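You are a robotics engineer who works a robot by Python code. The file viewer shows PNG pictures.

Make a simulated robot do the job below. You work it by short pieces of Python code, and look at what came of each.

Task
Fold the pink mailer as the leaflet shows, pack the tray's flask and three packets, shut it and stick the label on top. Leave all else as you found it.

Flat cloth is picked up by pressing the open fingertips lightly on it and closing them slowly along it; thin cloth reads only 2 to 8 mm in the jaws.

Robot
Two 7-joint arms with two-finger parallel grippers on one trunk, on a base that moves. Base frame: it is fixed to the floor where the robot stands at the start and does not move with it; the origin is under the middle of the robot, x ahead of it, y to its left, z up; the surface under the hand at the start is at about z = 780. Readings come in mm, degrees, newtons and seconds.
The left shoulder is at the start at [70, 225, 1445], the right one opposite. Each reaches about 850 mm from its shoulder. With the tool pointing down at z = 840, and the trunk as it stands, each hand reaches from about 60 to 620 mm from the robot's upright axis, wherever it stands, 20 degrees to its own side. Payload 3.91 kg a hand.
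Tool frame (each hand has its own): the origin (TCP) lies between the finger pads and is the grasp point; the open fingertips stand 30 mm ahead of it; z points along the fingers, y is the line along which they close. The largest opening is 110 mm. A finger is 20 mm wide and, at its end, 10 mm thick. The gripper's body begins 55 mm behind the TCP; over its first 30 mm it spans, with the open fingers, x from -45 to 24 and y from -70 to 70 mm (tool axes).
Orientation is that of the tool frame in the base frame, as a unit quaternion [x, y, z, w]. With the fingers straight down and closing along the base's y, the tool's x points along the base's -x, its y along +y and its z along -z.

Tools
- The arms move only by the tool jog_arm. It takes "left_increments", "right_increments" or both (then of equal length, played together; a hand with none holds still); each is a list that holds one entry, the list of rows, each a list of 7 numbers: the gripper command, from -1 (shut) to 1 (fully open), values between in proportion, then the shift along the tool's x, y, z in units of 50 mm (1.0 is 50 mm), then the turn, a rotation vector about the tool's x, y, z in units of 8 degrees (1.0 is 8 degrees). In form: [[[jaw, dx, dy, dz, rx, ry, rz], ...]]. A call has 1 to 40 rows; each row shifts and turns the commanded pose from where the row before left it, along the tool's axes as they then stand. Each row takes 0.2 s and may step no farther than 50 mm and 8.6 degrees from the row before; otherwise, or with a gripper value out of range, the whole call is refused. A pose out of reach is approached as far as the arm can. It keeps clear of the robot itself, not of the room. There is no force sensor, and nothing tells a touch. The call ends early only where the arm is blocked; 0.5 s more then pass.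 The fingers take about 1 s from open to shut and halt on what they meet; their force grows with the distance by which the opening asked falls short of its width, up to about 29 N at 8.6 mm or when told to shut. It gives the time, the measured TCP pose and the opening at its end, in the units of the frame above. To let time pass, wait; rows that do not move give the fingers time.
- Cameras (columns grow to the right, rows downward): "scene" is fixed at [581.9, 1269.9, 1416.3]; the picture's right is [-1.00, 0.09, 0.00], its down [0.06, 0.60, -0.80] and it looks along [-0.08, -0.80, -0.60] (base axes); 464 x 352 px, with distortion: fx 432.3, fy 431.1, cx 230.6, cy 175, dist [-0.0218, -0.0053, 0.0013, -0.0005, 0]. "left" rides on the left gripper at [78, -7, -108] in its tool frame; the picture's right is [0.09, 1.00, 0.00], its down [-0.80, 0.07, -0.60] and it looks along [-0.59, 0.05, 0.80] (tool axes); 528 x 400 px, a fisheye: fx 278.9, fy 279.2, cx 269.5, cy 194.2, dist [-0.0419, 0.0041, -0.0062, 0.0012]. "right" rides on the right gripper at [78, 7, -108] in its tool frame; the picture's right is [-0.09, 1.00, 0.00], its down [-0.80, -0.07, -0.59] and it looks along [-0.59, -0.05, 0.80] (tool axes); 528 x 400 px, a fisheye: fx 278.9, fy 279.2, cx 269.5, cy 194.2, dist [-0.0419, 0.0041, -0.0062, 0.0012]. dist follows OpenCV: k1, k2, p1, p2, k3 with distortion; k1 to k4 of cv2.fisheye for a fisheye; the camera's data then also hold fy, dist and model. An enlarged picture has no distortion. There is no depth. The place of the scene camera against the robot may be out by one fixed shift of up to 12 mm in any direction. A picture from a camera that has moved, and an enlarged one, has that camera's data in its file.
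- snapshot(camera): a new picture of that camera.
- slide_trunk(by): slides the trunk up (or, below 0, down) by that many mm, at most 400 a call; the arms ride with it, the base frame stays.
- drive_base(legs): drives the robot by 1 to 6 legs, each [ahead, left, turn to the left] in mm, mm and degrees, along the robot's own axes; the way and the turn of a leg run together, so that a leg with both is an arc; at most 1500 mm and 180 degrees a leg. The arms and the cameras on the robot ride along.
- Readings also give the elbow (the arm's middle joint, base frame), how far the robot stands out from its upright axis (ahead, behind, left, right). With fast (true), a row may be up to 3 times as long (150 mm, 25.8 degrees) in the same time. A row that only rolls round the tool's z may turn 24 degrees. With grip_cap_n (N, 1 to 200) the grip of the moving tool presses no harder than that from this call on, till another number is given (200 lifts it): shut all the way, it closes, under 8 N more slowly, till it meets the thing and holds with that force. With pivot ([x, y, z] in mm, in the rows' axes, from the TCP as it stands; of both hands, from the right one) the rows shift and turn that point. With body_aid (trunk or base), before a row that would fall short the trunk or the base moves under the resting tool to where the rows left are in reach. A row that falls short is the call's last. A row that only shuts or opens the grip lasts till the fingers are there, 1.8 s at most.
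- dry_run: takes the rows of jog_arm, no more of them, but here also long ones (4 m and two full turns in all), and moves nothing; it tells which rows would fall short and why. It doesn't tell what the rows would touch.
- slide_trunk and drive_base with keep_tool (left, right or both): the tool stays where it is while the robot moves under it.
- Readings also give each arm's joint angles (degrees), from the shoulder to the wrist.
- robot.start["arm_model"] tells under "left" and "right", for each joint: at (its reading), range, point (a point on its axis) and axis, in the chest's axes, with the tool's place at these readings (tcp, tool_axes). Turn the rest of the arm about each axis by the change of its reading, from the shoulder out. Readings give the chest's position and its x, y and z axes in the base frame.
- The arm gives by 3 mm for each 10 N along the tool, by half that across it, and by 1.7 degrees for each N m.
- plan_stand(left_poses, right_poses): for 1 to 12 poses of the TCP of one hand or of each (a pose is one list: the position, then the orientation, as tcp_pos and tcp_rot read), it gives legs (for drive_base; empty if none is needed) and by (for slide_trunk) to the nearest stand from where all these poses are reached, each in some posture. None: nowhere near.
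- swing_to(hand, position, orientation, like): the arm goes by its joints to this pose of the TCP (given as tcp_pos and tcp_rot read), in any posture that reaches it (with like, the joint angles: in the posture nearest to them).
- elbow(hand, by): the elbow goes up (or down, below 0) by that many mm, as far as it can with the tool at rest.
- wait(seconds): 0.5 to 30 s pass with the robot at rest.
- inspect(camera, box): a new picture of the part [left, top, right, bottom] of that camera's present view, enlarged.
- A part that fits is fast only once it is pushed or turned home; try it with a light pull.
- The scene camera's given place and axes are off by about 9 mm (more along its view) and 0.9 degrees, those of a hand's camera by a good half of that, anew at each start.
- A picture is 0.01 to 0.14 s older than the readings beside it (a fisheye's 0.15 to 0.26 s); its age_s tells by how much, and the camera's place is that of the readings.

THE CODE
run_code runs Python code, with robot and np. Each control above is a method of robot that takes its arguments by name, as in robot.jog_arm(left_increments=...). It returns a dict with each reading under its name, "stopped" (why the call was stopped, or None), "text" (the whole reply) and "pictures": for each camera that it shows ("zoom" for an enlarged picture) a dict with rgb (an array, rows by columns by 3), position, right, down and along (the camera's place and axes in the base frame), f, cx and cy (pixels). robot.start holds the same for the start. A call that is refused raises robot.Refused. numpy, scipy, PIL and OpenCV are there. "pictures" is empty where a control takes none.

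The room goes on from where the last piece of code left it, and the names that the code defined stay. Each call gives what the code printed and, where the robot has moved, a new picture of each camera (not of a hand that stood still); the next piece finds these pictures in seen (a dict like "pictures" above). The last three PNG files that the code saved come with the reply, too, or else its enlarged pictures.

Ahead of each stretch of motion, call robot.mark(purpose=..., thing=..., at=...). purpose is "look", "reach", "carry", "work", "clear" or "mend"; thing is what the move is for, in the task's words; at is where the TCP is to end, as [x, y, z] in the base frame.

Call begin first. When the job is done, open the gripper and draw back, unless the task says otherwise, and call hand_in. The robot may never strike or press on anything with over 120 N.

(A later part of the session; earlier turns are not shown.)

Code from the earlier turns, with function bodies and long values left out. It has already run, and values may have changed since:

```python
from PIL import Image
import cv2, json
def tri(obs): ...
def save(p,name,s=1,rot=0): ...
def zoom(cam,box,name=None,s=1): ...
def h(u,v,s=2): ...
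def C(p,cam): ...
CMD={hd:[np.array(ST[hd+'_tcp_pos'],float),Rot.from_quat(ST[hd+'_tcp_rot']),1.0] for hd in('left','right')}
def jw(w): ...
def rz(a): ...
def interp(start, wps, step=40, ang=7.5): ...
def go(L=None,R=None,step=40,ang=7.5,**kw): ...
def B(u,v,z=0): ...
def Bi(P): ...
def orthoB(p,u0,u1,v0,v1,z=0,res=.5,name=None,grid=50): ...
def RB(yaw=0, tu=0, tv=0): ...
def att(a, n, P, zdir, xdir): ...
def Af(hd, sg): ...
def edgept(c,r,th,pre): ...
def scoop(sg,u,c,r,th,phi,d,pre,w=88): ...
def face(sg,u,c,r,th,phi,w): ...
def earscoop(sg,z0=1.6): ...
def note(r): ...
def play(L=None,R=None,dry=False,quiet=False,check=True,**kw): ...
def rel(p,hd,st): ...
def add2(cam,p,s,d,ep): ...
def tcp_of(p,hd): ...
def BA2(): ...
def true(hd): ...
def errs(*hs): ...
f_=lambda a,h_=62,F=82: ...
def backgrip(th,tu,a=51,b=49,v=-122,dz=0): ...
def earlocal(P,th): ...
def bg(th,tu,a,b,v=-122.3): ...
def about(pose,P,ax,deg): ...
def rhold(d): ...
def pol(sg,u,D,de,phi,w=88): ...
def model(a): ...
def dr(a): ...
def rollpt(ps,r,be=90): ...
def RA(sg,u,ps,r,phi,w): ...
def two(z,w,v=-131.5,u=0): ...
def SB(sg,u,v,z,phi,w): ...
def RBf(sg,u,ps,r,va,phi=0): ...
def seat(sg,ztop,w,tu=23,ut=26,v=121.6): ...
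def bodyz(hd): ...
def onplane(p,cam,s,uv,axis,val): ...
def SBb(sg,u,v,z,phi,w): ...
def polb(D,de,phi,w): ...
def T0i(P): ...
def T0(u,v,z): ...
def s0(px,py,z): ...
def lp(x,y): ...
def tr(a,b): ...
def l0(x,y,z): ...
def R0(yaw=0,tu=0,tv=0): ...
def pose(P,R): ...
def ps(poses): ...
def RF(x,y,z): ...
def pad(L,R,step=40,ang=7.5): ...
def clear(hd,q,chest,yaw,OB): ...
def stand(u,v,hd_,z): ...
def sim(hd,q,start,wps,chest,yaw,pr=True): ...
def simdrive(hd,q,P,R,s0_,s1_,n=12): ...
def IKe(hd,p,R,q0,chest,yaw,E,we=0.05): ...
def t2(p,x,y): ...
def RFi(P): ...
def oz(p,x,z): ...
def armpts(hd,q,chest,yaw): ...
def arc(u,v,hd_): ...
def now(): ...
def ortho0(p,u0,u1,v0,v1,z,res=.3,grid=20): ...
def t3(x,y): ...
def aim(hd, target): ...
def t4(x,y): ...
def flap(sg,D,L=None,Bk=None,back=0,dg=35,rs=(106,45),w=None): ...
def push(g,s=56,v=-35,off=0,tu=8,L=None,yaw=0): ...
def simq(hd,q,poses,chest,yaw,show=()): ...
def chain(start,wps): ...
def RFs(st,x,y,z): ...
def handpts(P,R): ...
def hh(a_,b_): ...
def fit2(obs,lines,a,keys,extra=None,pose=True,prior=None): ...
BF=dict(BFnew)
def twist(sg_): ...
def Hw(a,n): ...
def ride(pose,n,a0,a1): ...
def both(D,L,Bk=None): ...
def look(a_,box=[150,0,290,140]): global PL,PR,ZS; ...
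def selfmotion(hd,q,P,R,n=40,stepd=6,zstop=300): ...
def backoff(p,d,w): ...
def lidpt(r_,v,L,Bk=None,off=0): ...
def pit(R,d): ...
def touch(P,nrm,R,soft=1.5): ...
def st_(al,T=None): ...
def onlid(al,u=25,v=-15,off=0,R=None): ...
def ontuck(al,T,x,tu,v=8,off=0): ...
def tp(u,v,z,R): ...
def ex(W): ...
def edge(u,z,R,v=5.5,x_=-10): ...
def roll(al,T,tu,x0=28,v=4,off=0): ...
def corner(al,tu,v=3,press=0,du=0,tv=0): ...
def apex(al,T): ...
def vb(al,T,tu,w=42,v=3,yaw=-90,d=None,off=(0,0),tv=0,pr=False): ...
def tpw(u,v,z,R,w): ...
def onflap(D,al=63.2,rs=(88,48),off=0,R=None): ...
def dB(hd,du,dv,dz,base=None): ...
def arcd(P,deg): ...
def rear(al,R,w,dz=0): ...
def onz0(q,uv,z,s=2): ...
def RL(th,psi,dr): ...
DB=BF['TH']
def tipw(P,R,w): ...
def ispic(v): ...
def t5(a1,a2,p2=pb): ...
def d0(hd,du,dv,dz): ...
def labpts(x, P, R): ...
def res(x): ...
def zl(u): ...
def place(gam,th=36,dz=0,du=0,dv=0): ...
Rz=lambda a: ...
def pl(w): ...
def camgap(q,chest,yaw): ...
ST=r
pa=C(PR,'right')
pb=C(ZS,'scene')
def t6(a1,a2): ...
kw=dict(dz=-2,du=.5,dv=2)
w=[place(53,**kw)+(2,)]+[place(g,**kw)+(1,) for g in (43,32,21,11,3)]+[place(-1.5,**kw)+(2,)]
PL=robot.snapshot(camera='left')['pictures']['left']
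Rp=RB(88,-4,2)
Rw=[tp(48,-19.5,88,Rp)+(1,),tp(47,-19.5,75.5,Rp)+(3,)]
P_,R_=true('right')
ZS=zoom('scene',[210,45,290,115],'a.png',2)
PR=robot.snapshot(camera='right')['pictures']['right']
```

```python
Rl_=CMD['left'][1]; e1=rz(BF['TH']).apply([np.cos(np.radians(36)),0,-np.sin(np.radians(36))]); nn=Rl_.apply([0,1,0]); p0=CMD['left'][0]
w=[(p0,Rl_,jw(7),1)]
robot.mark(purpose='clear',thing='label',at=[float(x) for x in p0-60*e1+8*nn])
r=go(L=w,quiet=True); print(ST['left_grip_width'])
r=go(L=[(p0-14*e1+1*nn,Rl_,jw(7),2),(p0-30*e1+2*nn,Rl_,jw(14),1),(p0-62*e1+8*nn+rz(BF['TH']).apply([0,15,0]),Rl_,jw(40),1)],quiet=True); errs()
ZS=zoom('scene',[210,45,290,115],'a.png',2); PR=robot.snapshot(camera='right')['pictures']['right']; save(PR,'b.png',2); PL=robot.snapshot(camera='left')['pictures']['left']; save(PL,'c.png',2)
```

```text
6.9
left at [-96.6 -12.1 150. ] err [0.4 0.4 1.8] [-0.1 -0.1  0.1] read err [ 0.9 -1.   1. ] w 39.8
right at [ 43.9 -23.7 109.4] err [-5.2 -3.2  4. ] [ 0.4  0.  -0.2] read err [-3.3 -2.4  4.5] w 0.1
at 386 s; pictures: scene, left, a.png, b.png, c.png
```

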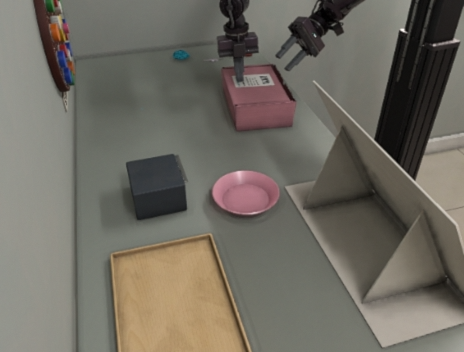

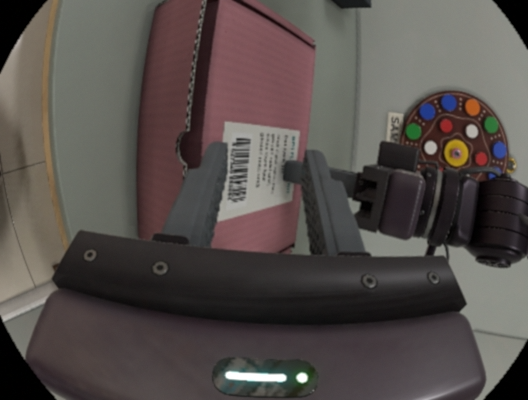

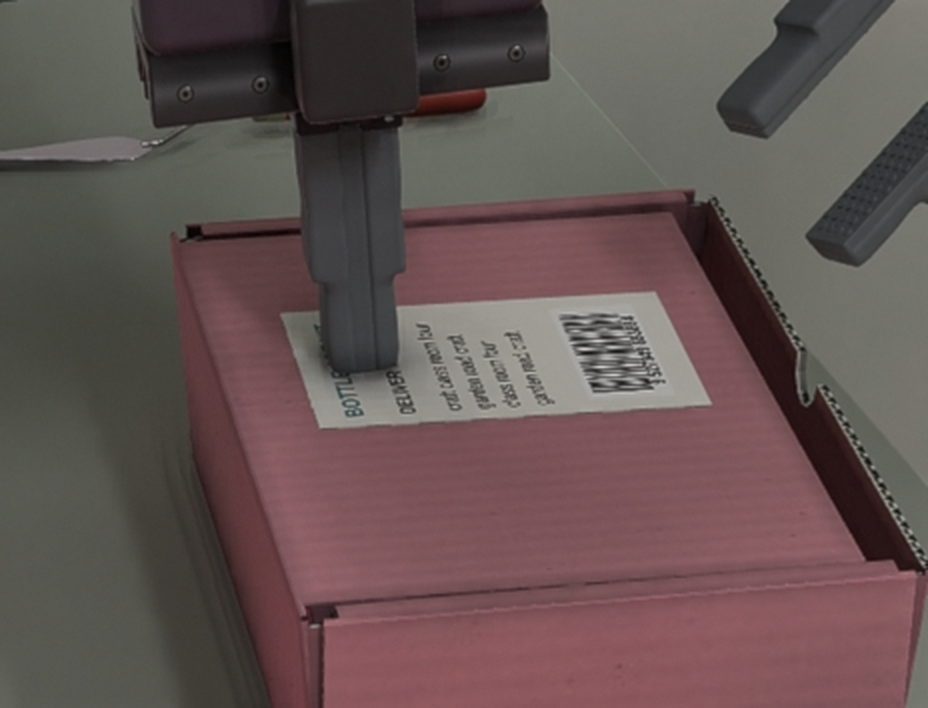

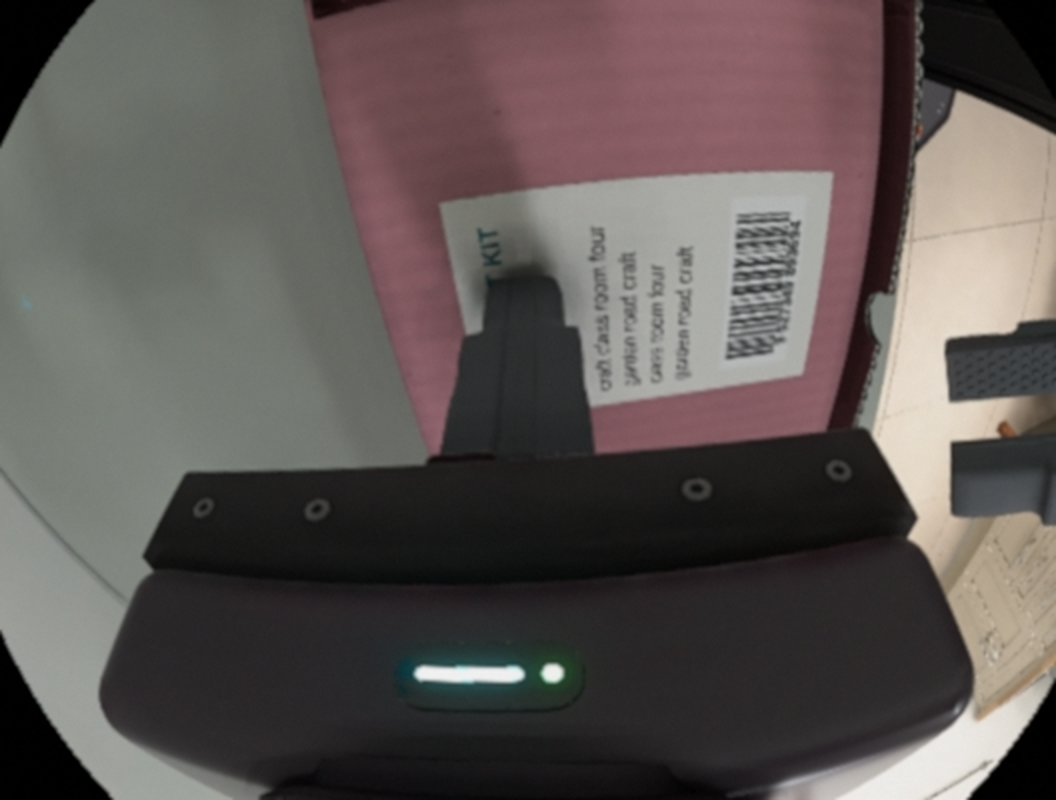

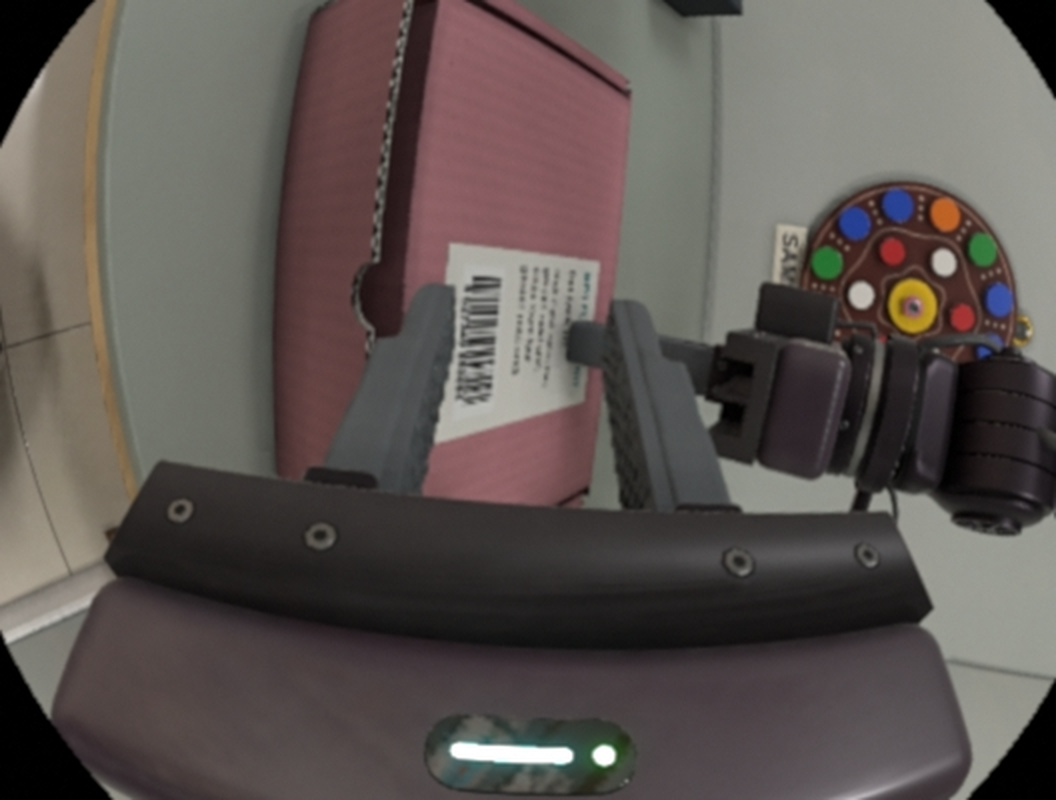

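```python
LQ=np.array([onplane(PR,'right',2,uv,2,z) for uv,z in [((440,204),80),((832,173),75.8),((803,375),75.8)]]); print(LQ.round(1))
print([onplane(ZS,'scene',2,uv,2,z).round(1) for uv,z in [((281,313),79),((322,428),79),((711,405),74.8),((656,293),74.8)]])
lc=(LQ[0]+LQ[2])/2; print('centre',lc.round(1))
uc,vc=lc[0]+2.5,lc[1]+2.5   # the right hand sits about 2.5 mm short in u and v
Rq=RB(88,2.2,0); zc=77.7-2.5
Rw=[tp(44,-19.5,86,RB(88,-3,2))+(1,),tp(uc+2,vc,86,Rq)+(2,),tp(uc,vc,zc-3.2,Rq)+(2,),tp(uc,vc,zc-3.2,Rq)+(2,),tp(uc,vc,86,Rq)+(1,)]
Lw=[tipw(B(-95,70,170),RL(52,12,DB),80),tipw(B(-110,150,215),RL(68,0,DB+3),110)]
sim('left',ST['left_joint angles'],CMD['left'],Lw,*now()); print(hh(interp(CMD['left'],Lw),interp(CMD['right'],Rw)))
robot.mark(purpose='work',thing='label',at=[float(x) for x in Rw[3][0]])
r=go(L=Lw,R=Rw[:4],quiet=True); errs('right')
P_,R_=true('right'); print(Bi(P_+R_.apply([0,0,30])).round(1))
ZS=zoom('scene',[210,45,290,115],'a.png',2)
```

```text
[[ 59.3 -57.5  80. ]
 [-54.3 -54.5  75.8]
 [-53.7  21.7  75.8]]
[array([ 61.1, -58.4,  79. ]), array([62.1, 17.3, 79. ]), array([-52.6,  13.6,  74.8]), array([-54.3, -61.8,  74.8])]
centre [  2.8 -17.9  77.9]
[-252.   74.  193.] q [ 45.  39. -94. 115. -18. -78.  10.] err 0.0 elb [-454.  378.  450.] board 268/0 lid 292/4
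[-250.  160.  243.] q [ 32.  48. -50. 119. -78. -50.  35.] err 0.0 elb [-509.  409.  450.] board 192/3 lid 279/4
[48, 35, 41, 64, 93, 109, 109, 110]
right at [  1.6 -16.  107.9] err [-2.5 -0.6  5.9] [ 0.1 -0.2 -0.1] read err [-1.8 -0.6  5. ] w 0.1
[  2.9 -15.9  77.9]
at 388 s; pictures: scene, right, left, a.png
```

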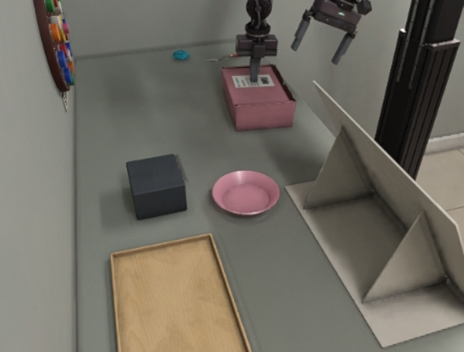

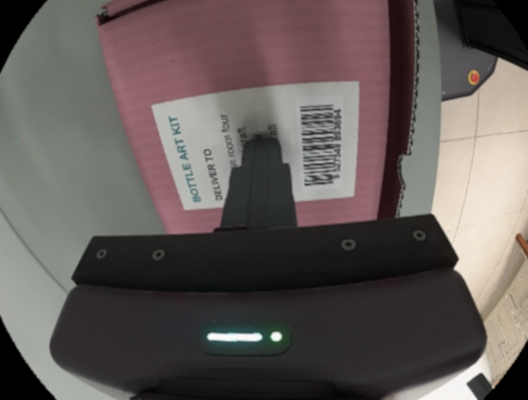

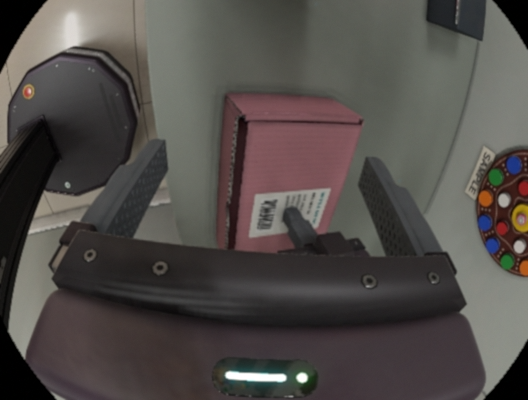

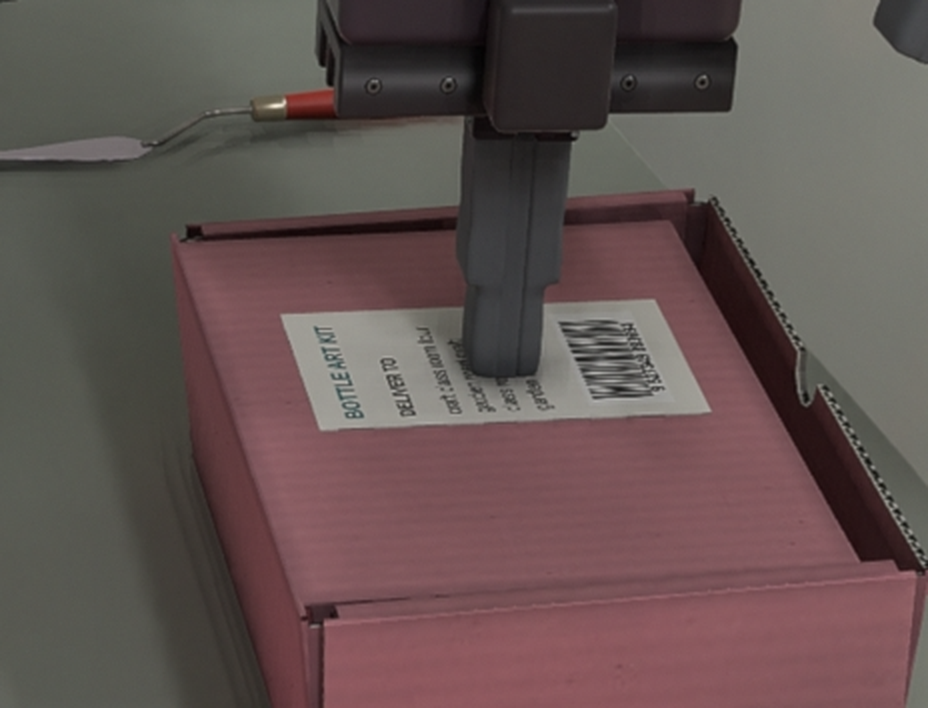

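```python
vq=-17.9+.6; Rq=RB(89,2.2,0)
Rw=[tpw(uc,vq,85,Rq,0)+(1,),tpw(uc,vq-23,88,Rq,76)+(5,),tpw(uc,vq-23,70.5,Rq,76)+(2,),tpw(uc,vq-23,70.5,Rq,76)+(2,)]
robot.mark(purpose='work',thing='label',at=[float(x) for x in Rw[-1][0]])
r=go(R=Rw,quiet=True); errs('right')
ZS=zoom('scene',[210,45,290,115],'a.png',2); PR=robot.snapshot(camera='right')['pictures']['right']; save(PR,'b.png',2)
```

```text
right at [  1.8 -42.8 107.5] err [-2.3 -2.5  7. ] [ 0.1  0.3 -0.1] read err [-2.3 -1.9  6.9] w 76.0
at 391 s; pictures: scene, right, a.png, b.png
```

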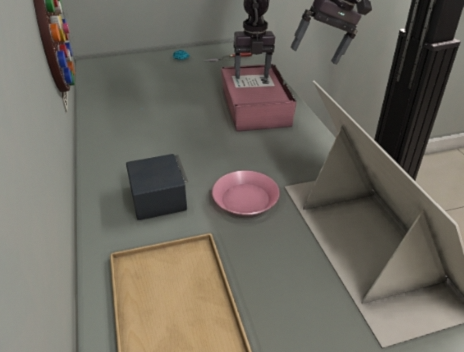

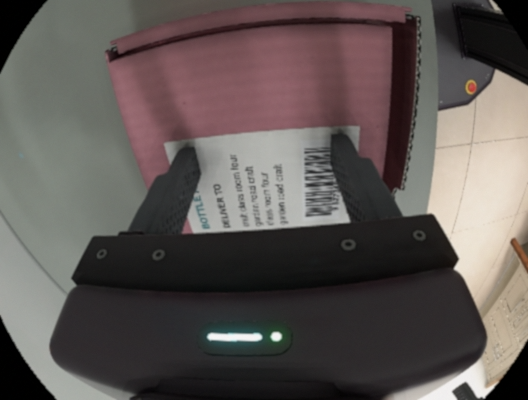

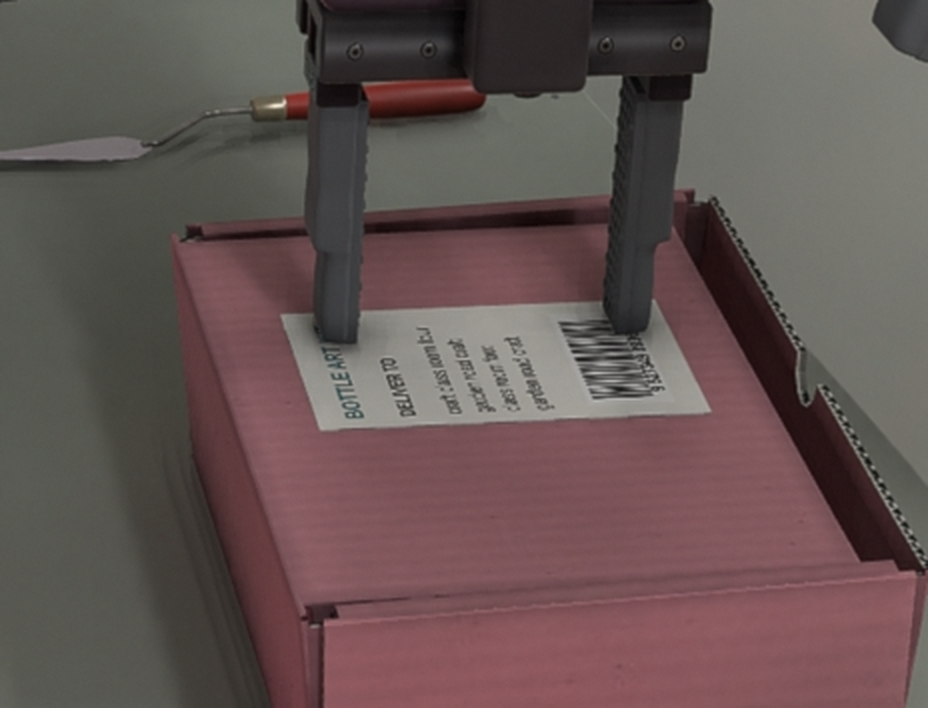

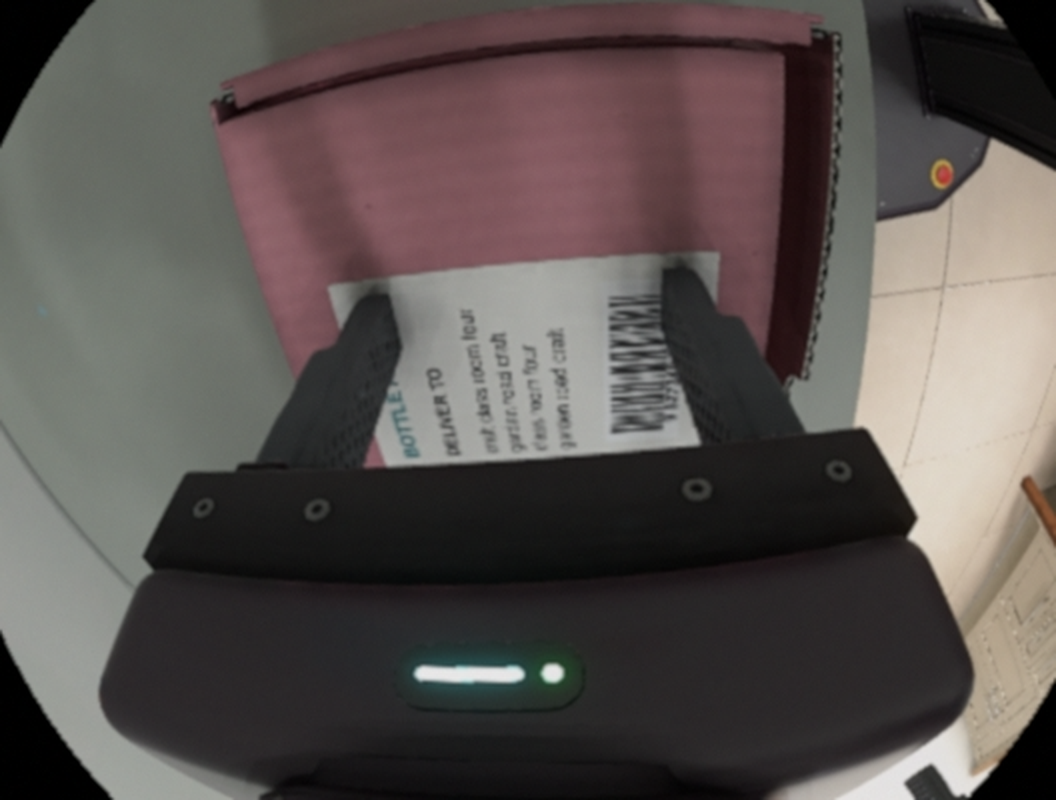

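```python
Rw=[tpw(uc,vq-21,85,Rq,76)+(1,),tpw(uc,vq+22,85,Rq,76)+(2,),tpw(uc,vq+24,70.5,Rq,76)+(2,),tpw(uc,vq+24,70.5,Rq,76)+(2,)]
Ru=[tpw(uc,vq+22,100,Rq,76)+(1,),tpw(-25,-65,215,RB(86,0,6),110)]
sim('right',ST['right_joint angles'],CMD['right'],Rw+Ru,*now())
robot.mark(purpose='work',thing='label',at=[float(x) for x in Rw[-1][0]])
r=go(R=Rw,quiet=True); errs('right')
robot.mark(purpose='clear',thing='label',at=[float(x) for x in Ru[-1][0]])
r=go(R=Ru,quiet=True); errs(); print(T0i(ST['right_elbow']).round())
ZS=zoom('scene',[205,50,305,135],'a.png',2); PR=robot.snapshot(camera='right')['pictures']['right']; save(PR,'b.png',2); PL=robot.snapshot(camera='left')['pictures']['left']; save(PL,'c.png',2)
```

```text
[-146.  -40.  115.] q [  75.    9. -118.   66.  -57.   -4.   74.] err 0.0 elb [-260. -255.  537.] board 367/2 lid 121/4
[-141.    3.  115.] q [  74.    0. -117.   56.  -58.   -1.   74.] err 0.0 elb [-267. -212.  530.] board 324/2 lid 117/4
[-141.    5.  100.] q [  72.   -1. -118.   52.  -57.   -0.   73.] err 0.0 elb [-272. -204.  521.] board 321/1 lid 116/4
[-141.    5.  100.] q [  72.   -1. -118.   52.  -57.   -0.   73.] err 0.0 elb [-272. -204.  521.] board 321/1 lid 116/4
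[-141.    3.  130.] q [  76.    2. -116.   59.  -59.   -1.   75.] err 0.0 elb [-263. -218.  540.] board 324/2 lid 119/4
[-178.  -67.  245.] q [  88.   28. -109.   96.  -65.   -3.   85.] err 0.0 elb [-262. -351.  606.] board 344/2 lid 129/4
right at [  1.3   7.6 107.7] err [-2.9  0.9  7.3] [ 0.   0.6 -0.1] read err [-3.1  0.9  6.4] w 76.6
left at [-119.4  149.5  242. ] err [ 1.8  0.1 -0.8] [-0.2 -0.1 -0. ] read err [-1.  -1.6 -0.9] w 110.2
right at [-26.8 -69.  247.4] err [-1.8 -0.9  2.6] [-0.1 -0.   0.2] read err [-1.2 -0.1  1.9] w 110.1
[-262. -355.  606.]
at 394 s; pictures: scene, right, a.png, b.png, c.png
```

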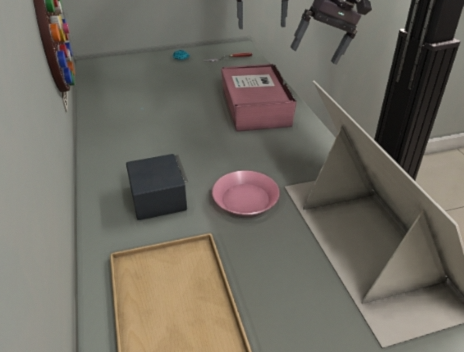

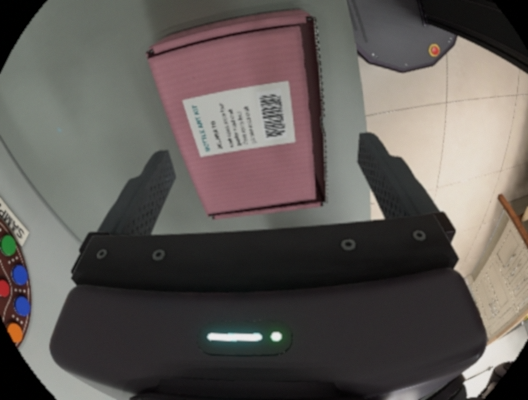

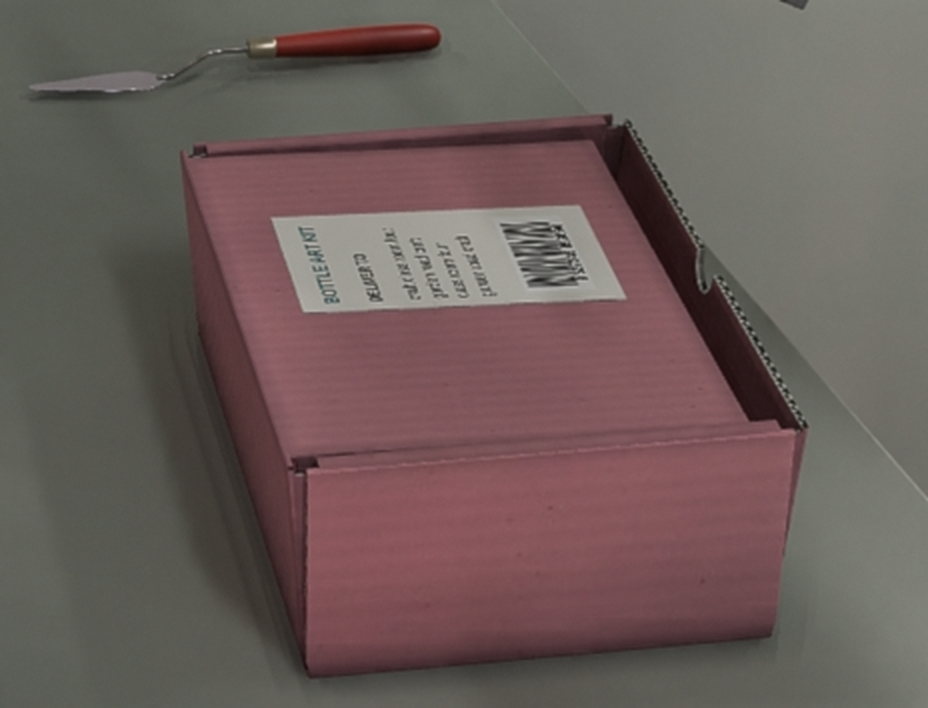

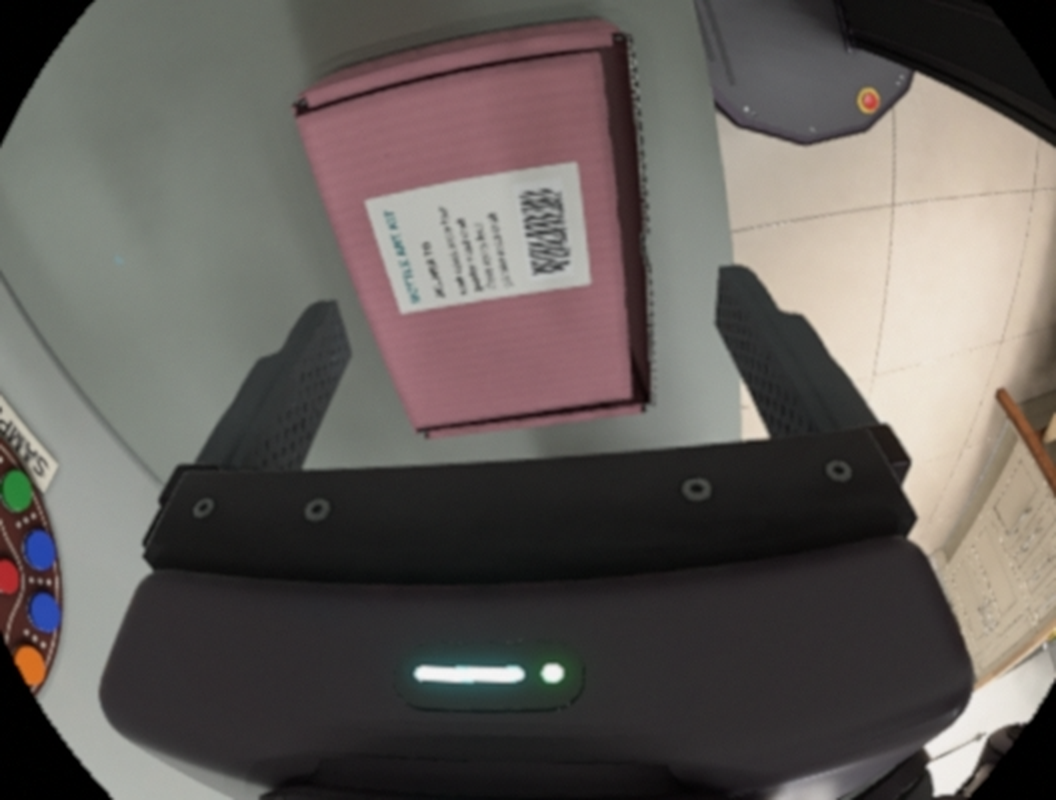

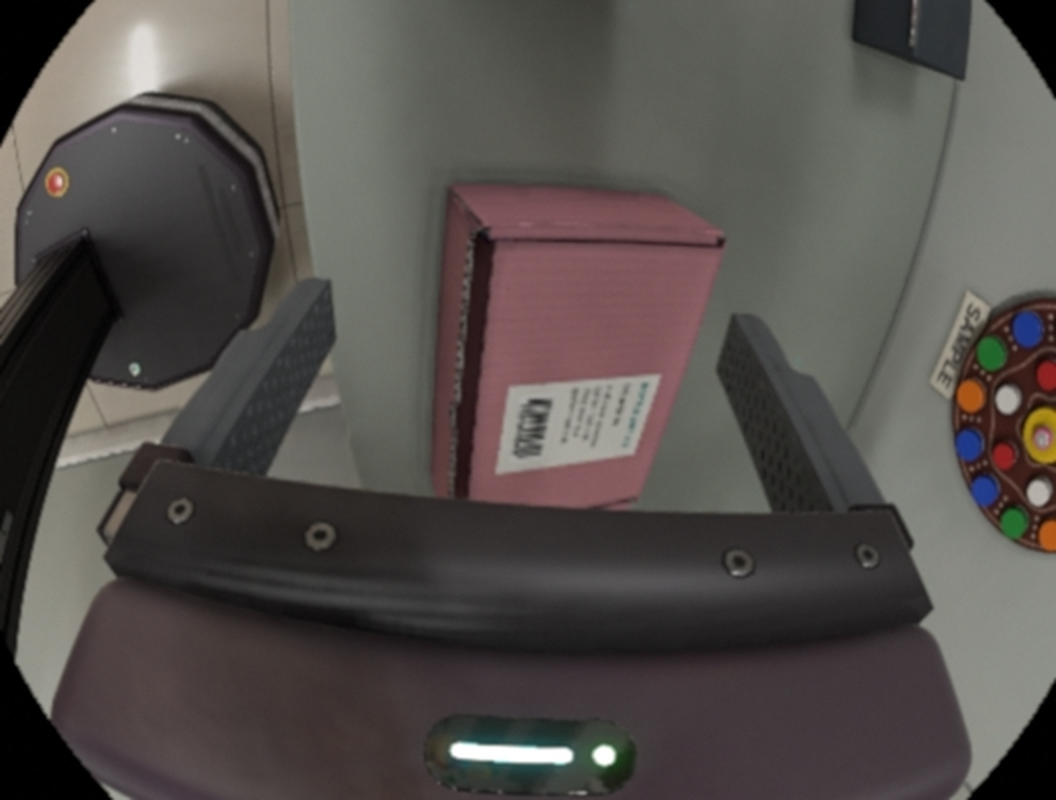

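```python
Z0=zoom('scene',[205,50,305,135])
robot.wait(seconds=5)
Z1=zoom('scene',[205,50,305,135]); print('change after 5 s',np.abs(cv2.GaussianBlur(Z0['rgb'].astype(np.float32),(5,5),0)/Z0['rgb'].mean()-cv2.GaussianBlur(Z1['rgb'].astype(np.float32),(5,5),0)/Z1['rgb'].mean()).max())
ZR=zoom('right',[135,0,345,225])
orthoB(C(ZR,'right'),-110,110,-150,150,z=78,res=.3,name='a.png',grid=20)
ZR2=zoom('right',[270,60,350,160],'b.png',2)
S0=robot.start['pictures']['scene']['rgb']; S1=robot.snapshot(camera='scene')['pictures']['scene']['rgb']
Image.fromarray(np.hstack([S0,S1])).resize((1856,704),Image.LANCZOS).save('c.png')
```

```text
change after 5 s 0.2048037622476202
at 399 s; pictures: scene, a.png, b.png, c.png
```

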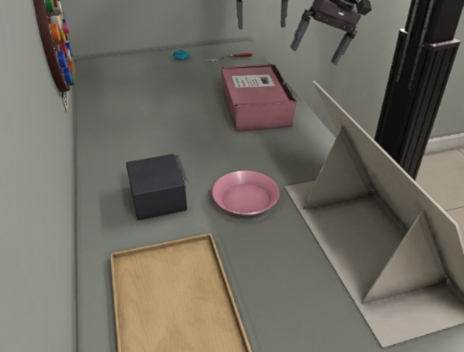

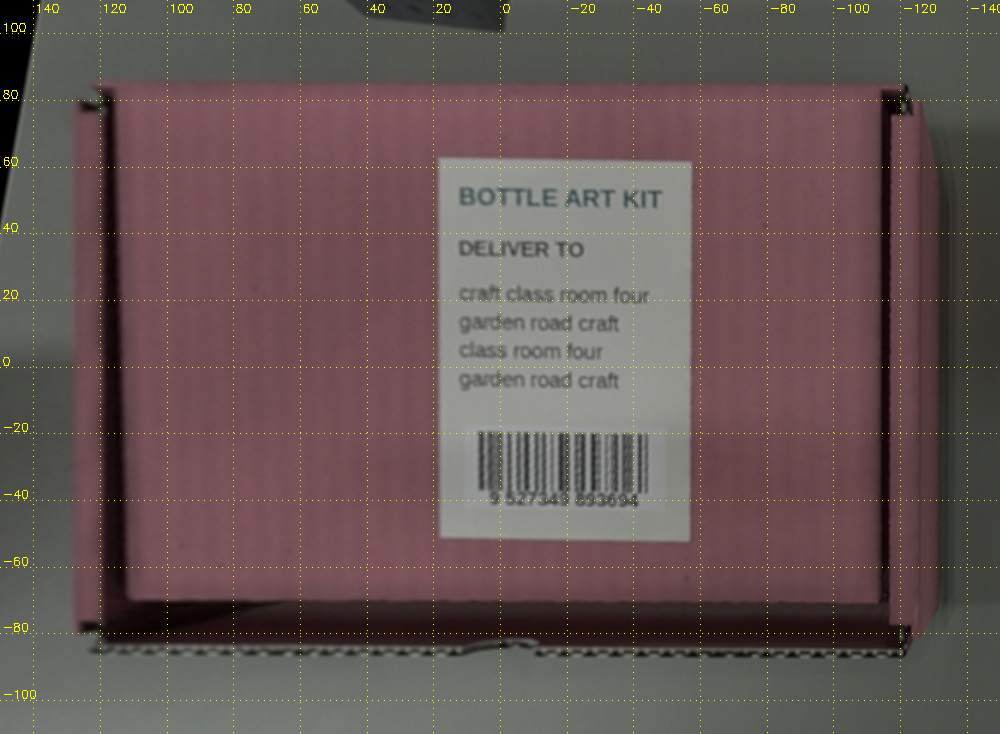

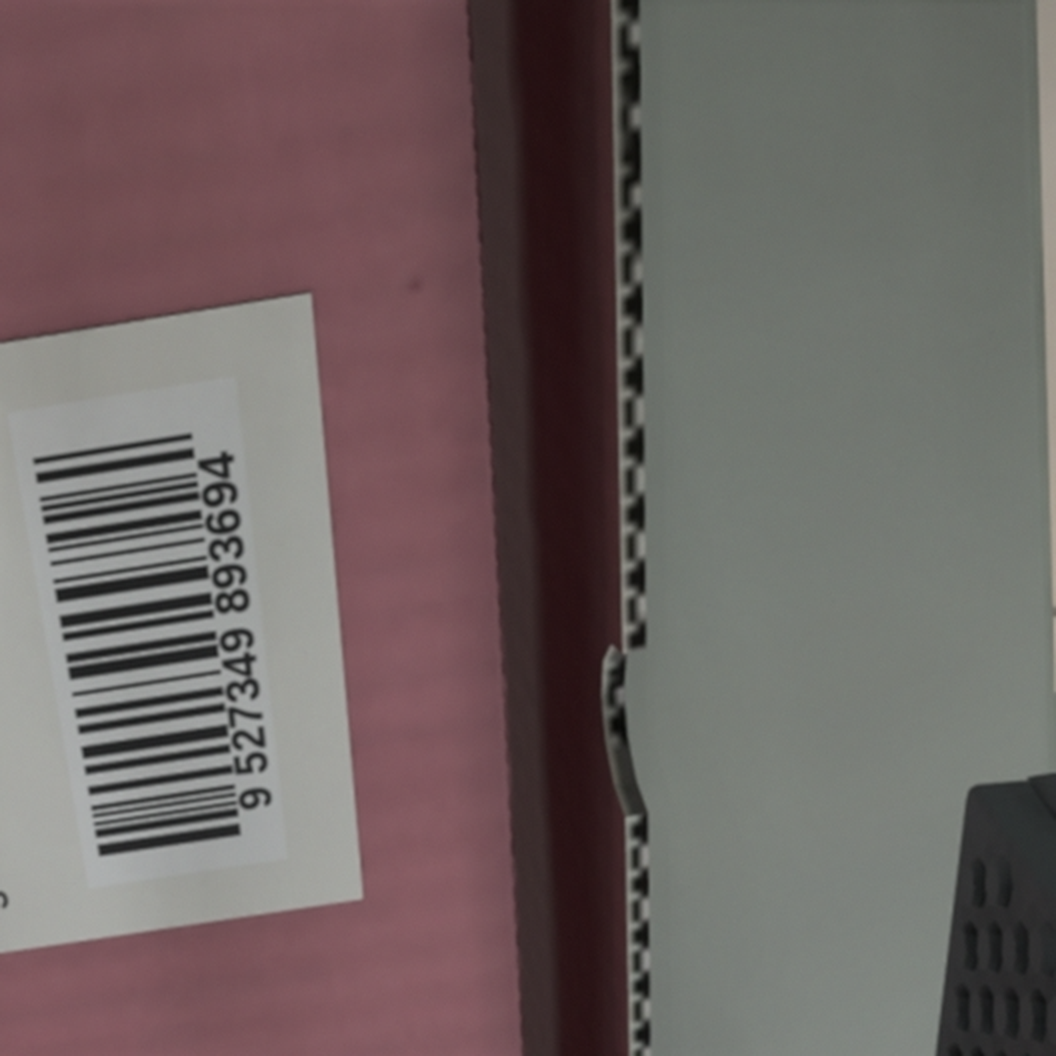

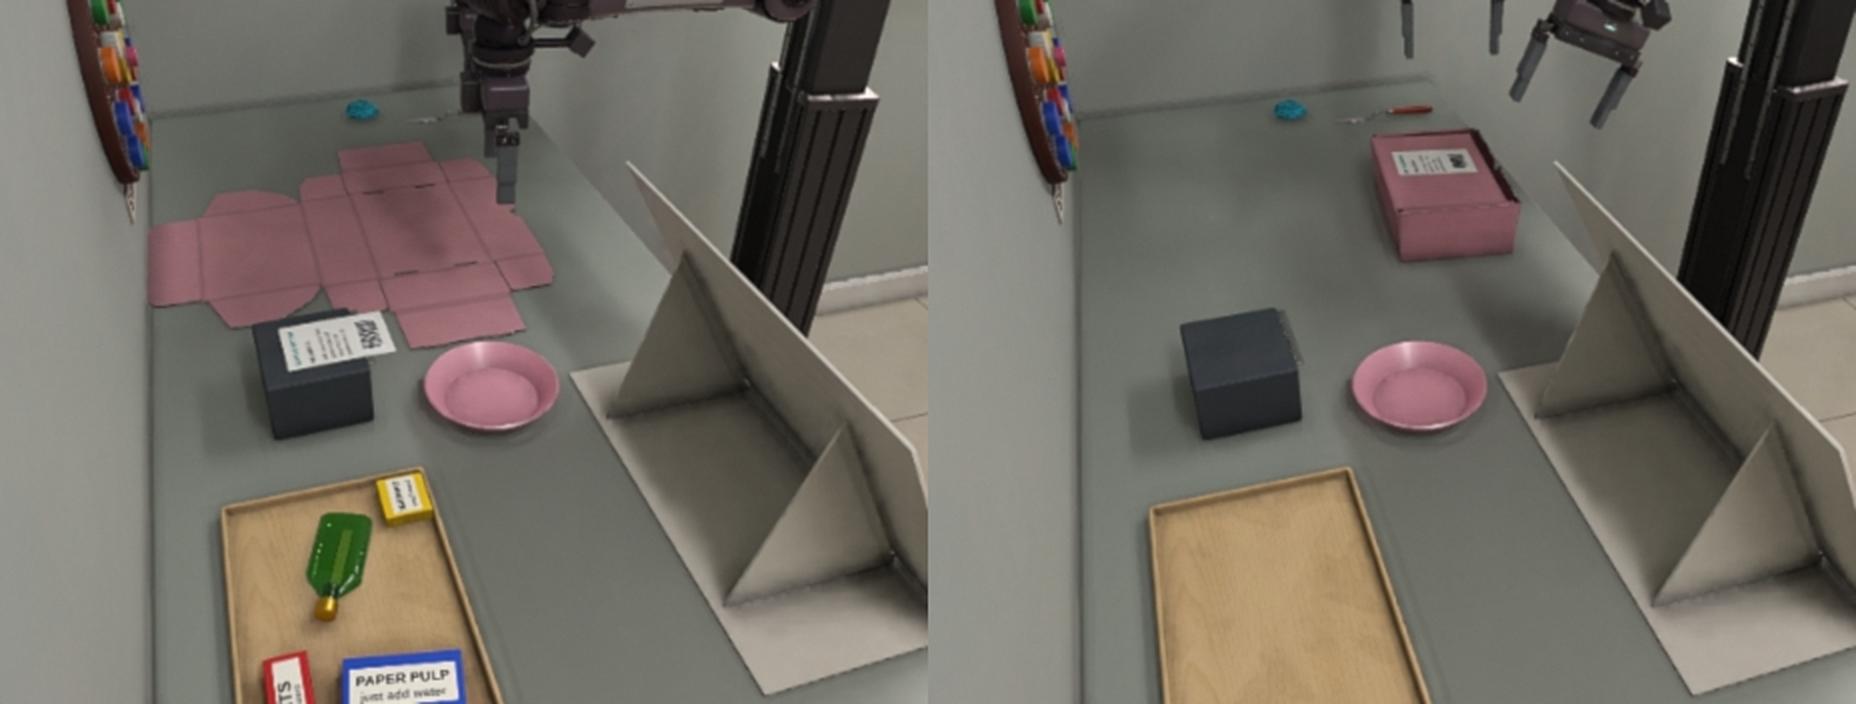

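```python
g0=cv2.cvtColor(Z0['rgb'],cv2.COLOR_RGB2GRAY).astype(np.float32); g1=cv2.cvtColor(Z1['rgb'],cv2.COLOR_RGB2GRAY).astype(np.float32)
for nm,(x0,y0,x1,y1) in {'label front end':(245,95,320,158),'lid front corner':(270,55,325,95),'box bottom':(350,285,400,330)}.items():
    a,b=g0[y0:y1,x0:x1],g1[y0:y1,x0:x1]; print(nm,np.round(cv2.phaseCorrelate(a,b,cv2.createHanningWindow(a.shape[::-1],cv2.CV_32F))[0],2),'px (about 0.8 mm each)')
save(Z1,'a.png',2)
```

```text
label front end [ 0.5 -0. ] px (about 0.8 mm each)
lid front corner [-0.1 -0.1] px (about 0.8 mm each)
box bottom [-0.   0.5] px (about 0.8 mm each)
at 399 s; pictures: a.png
```

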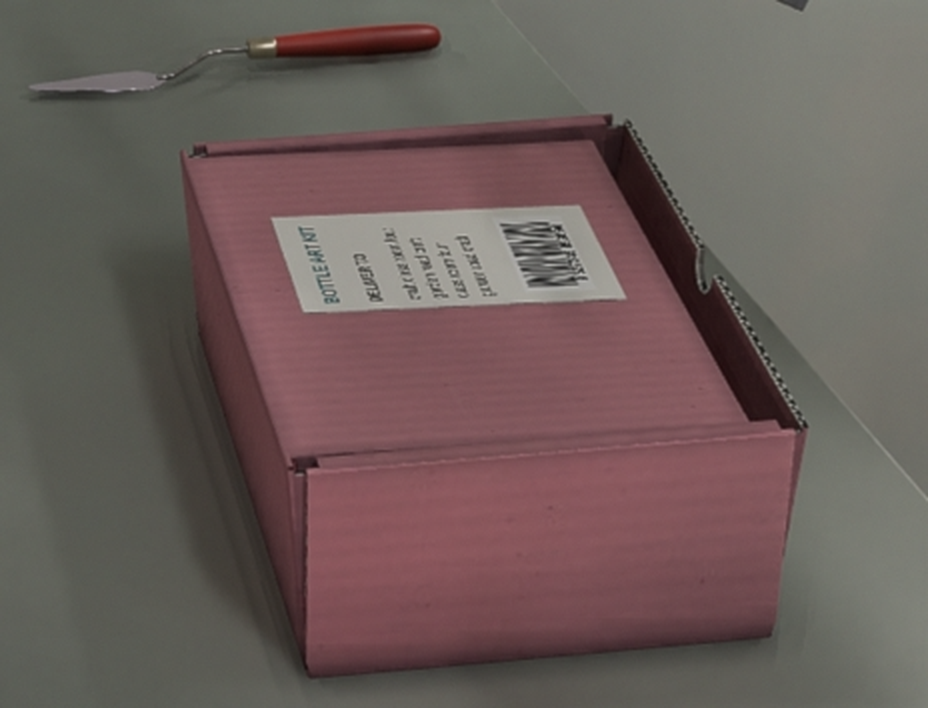

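Request:
hand_in()

```text
Handed in.
```

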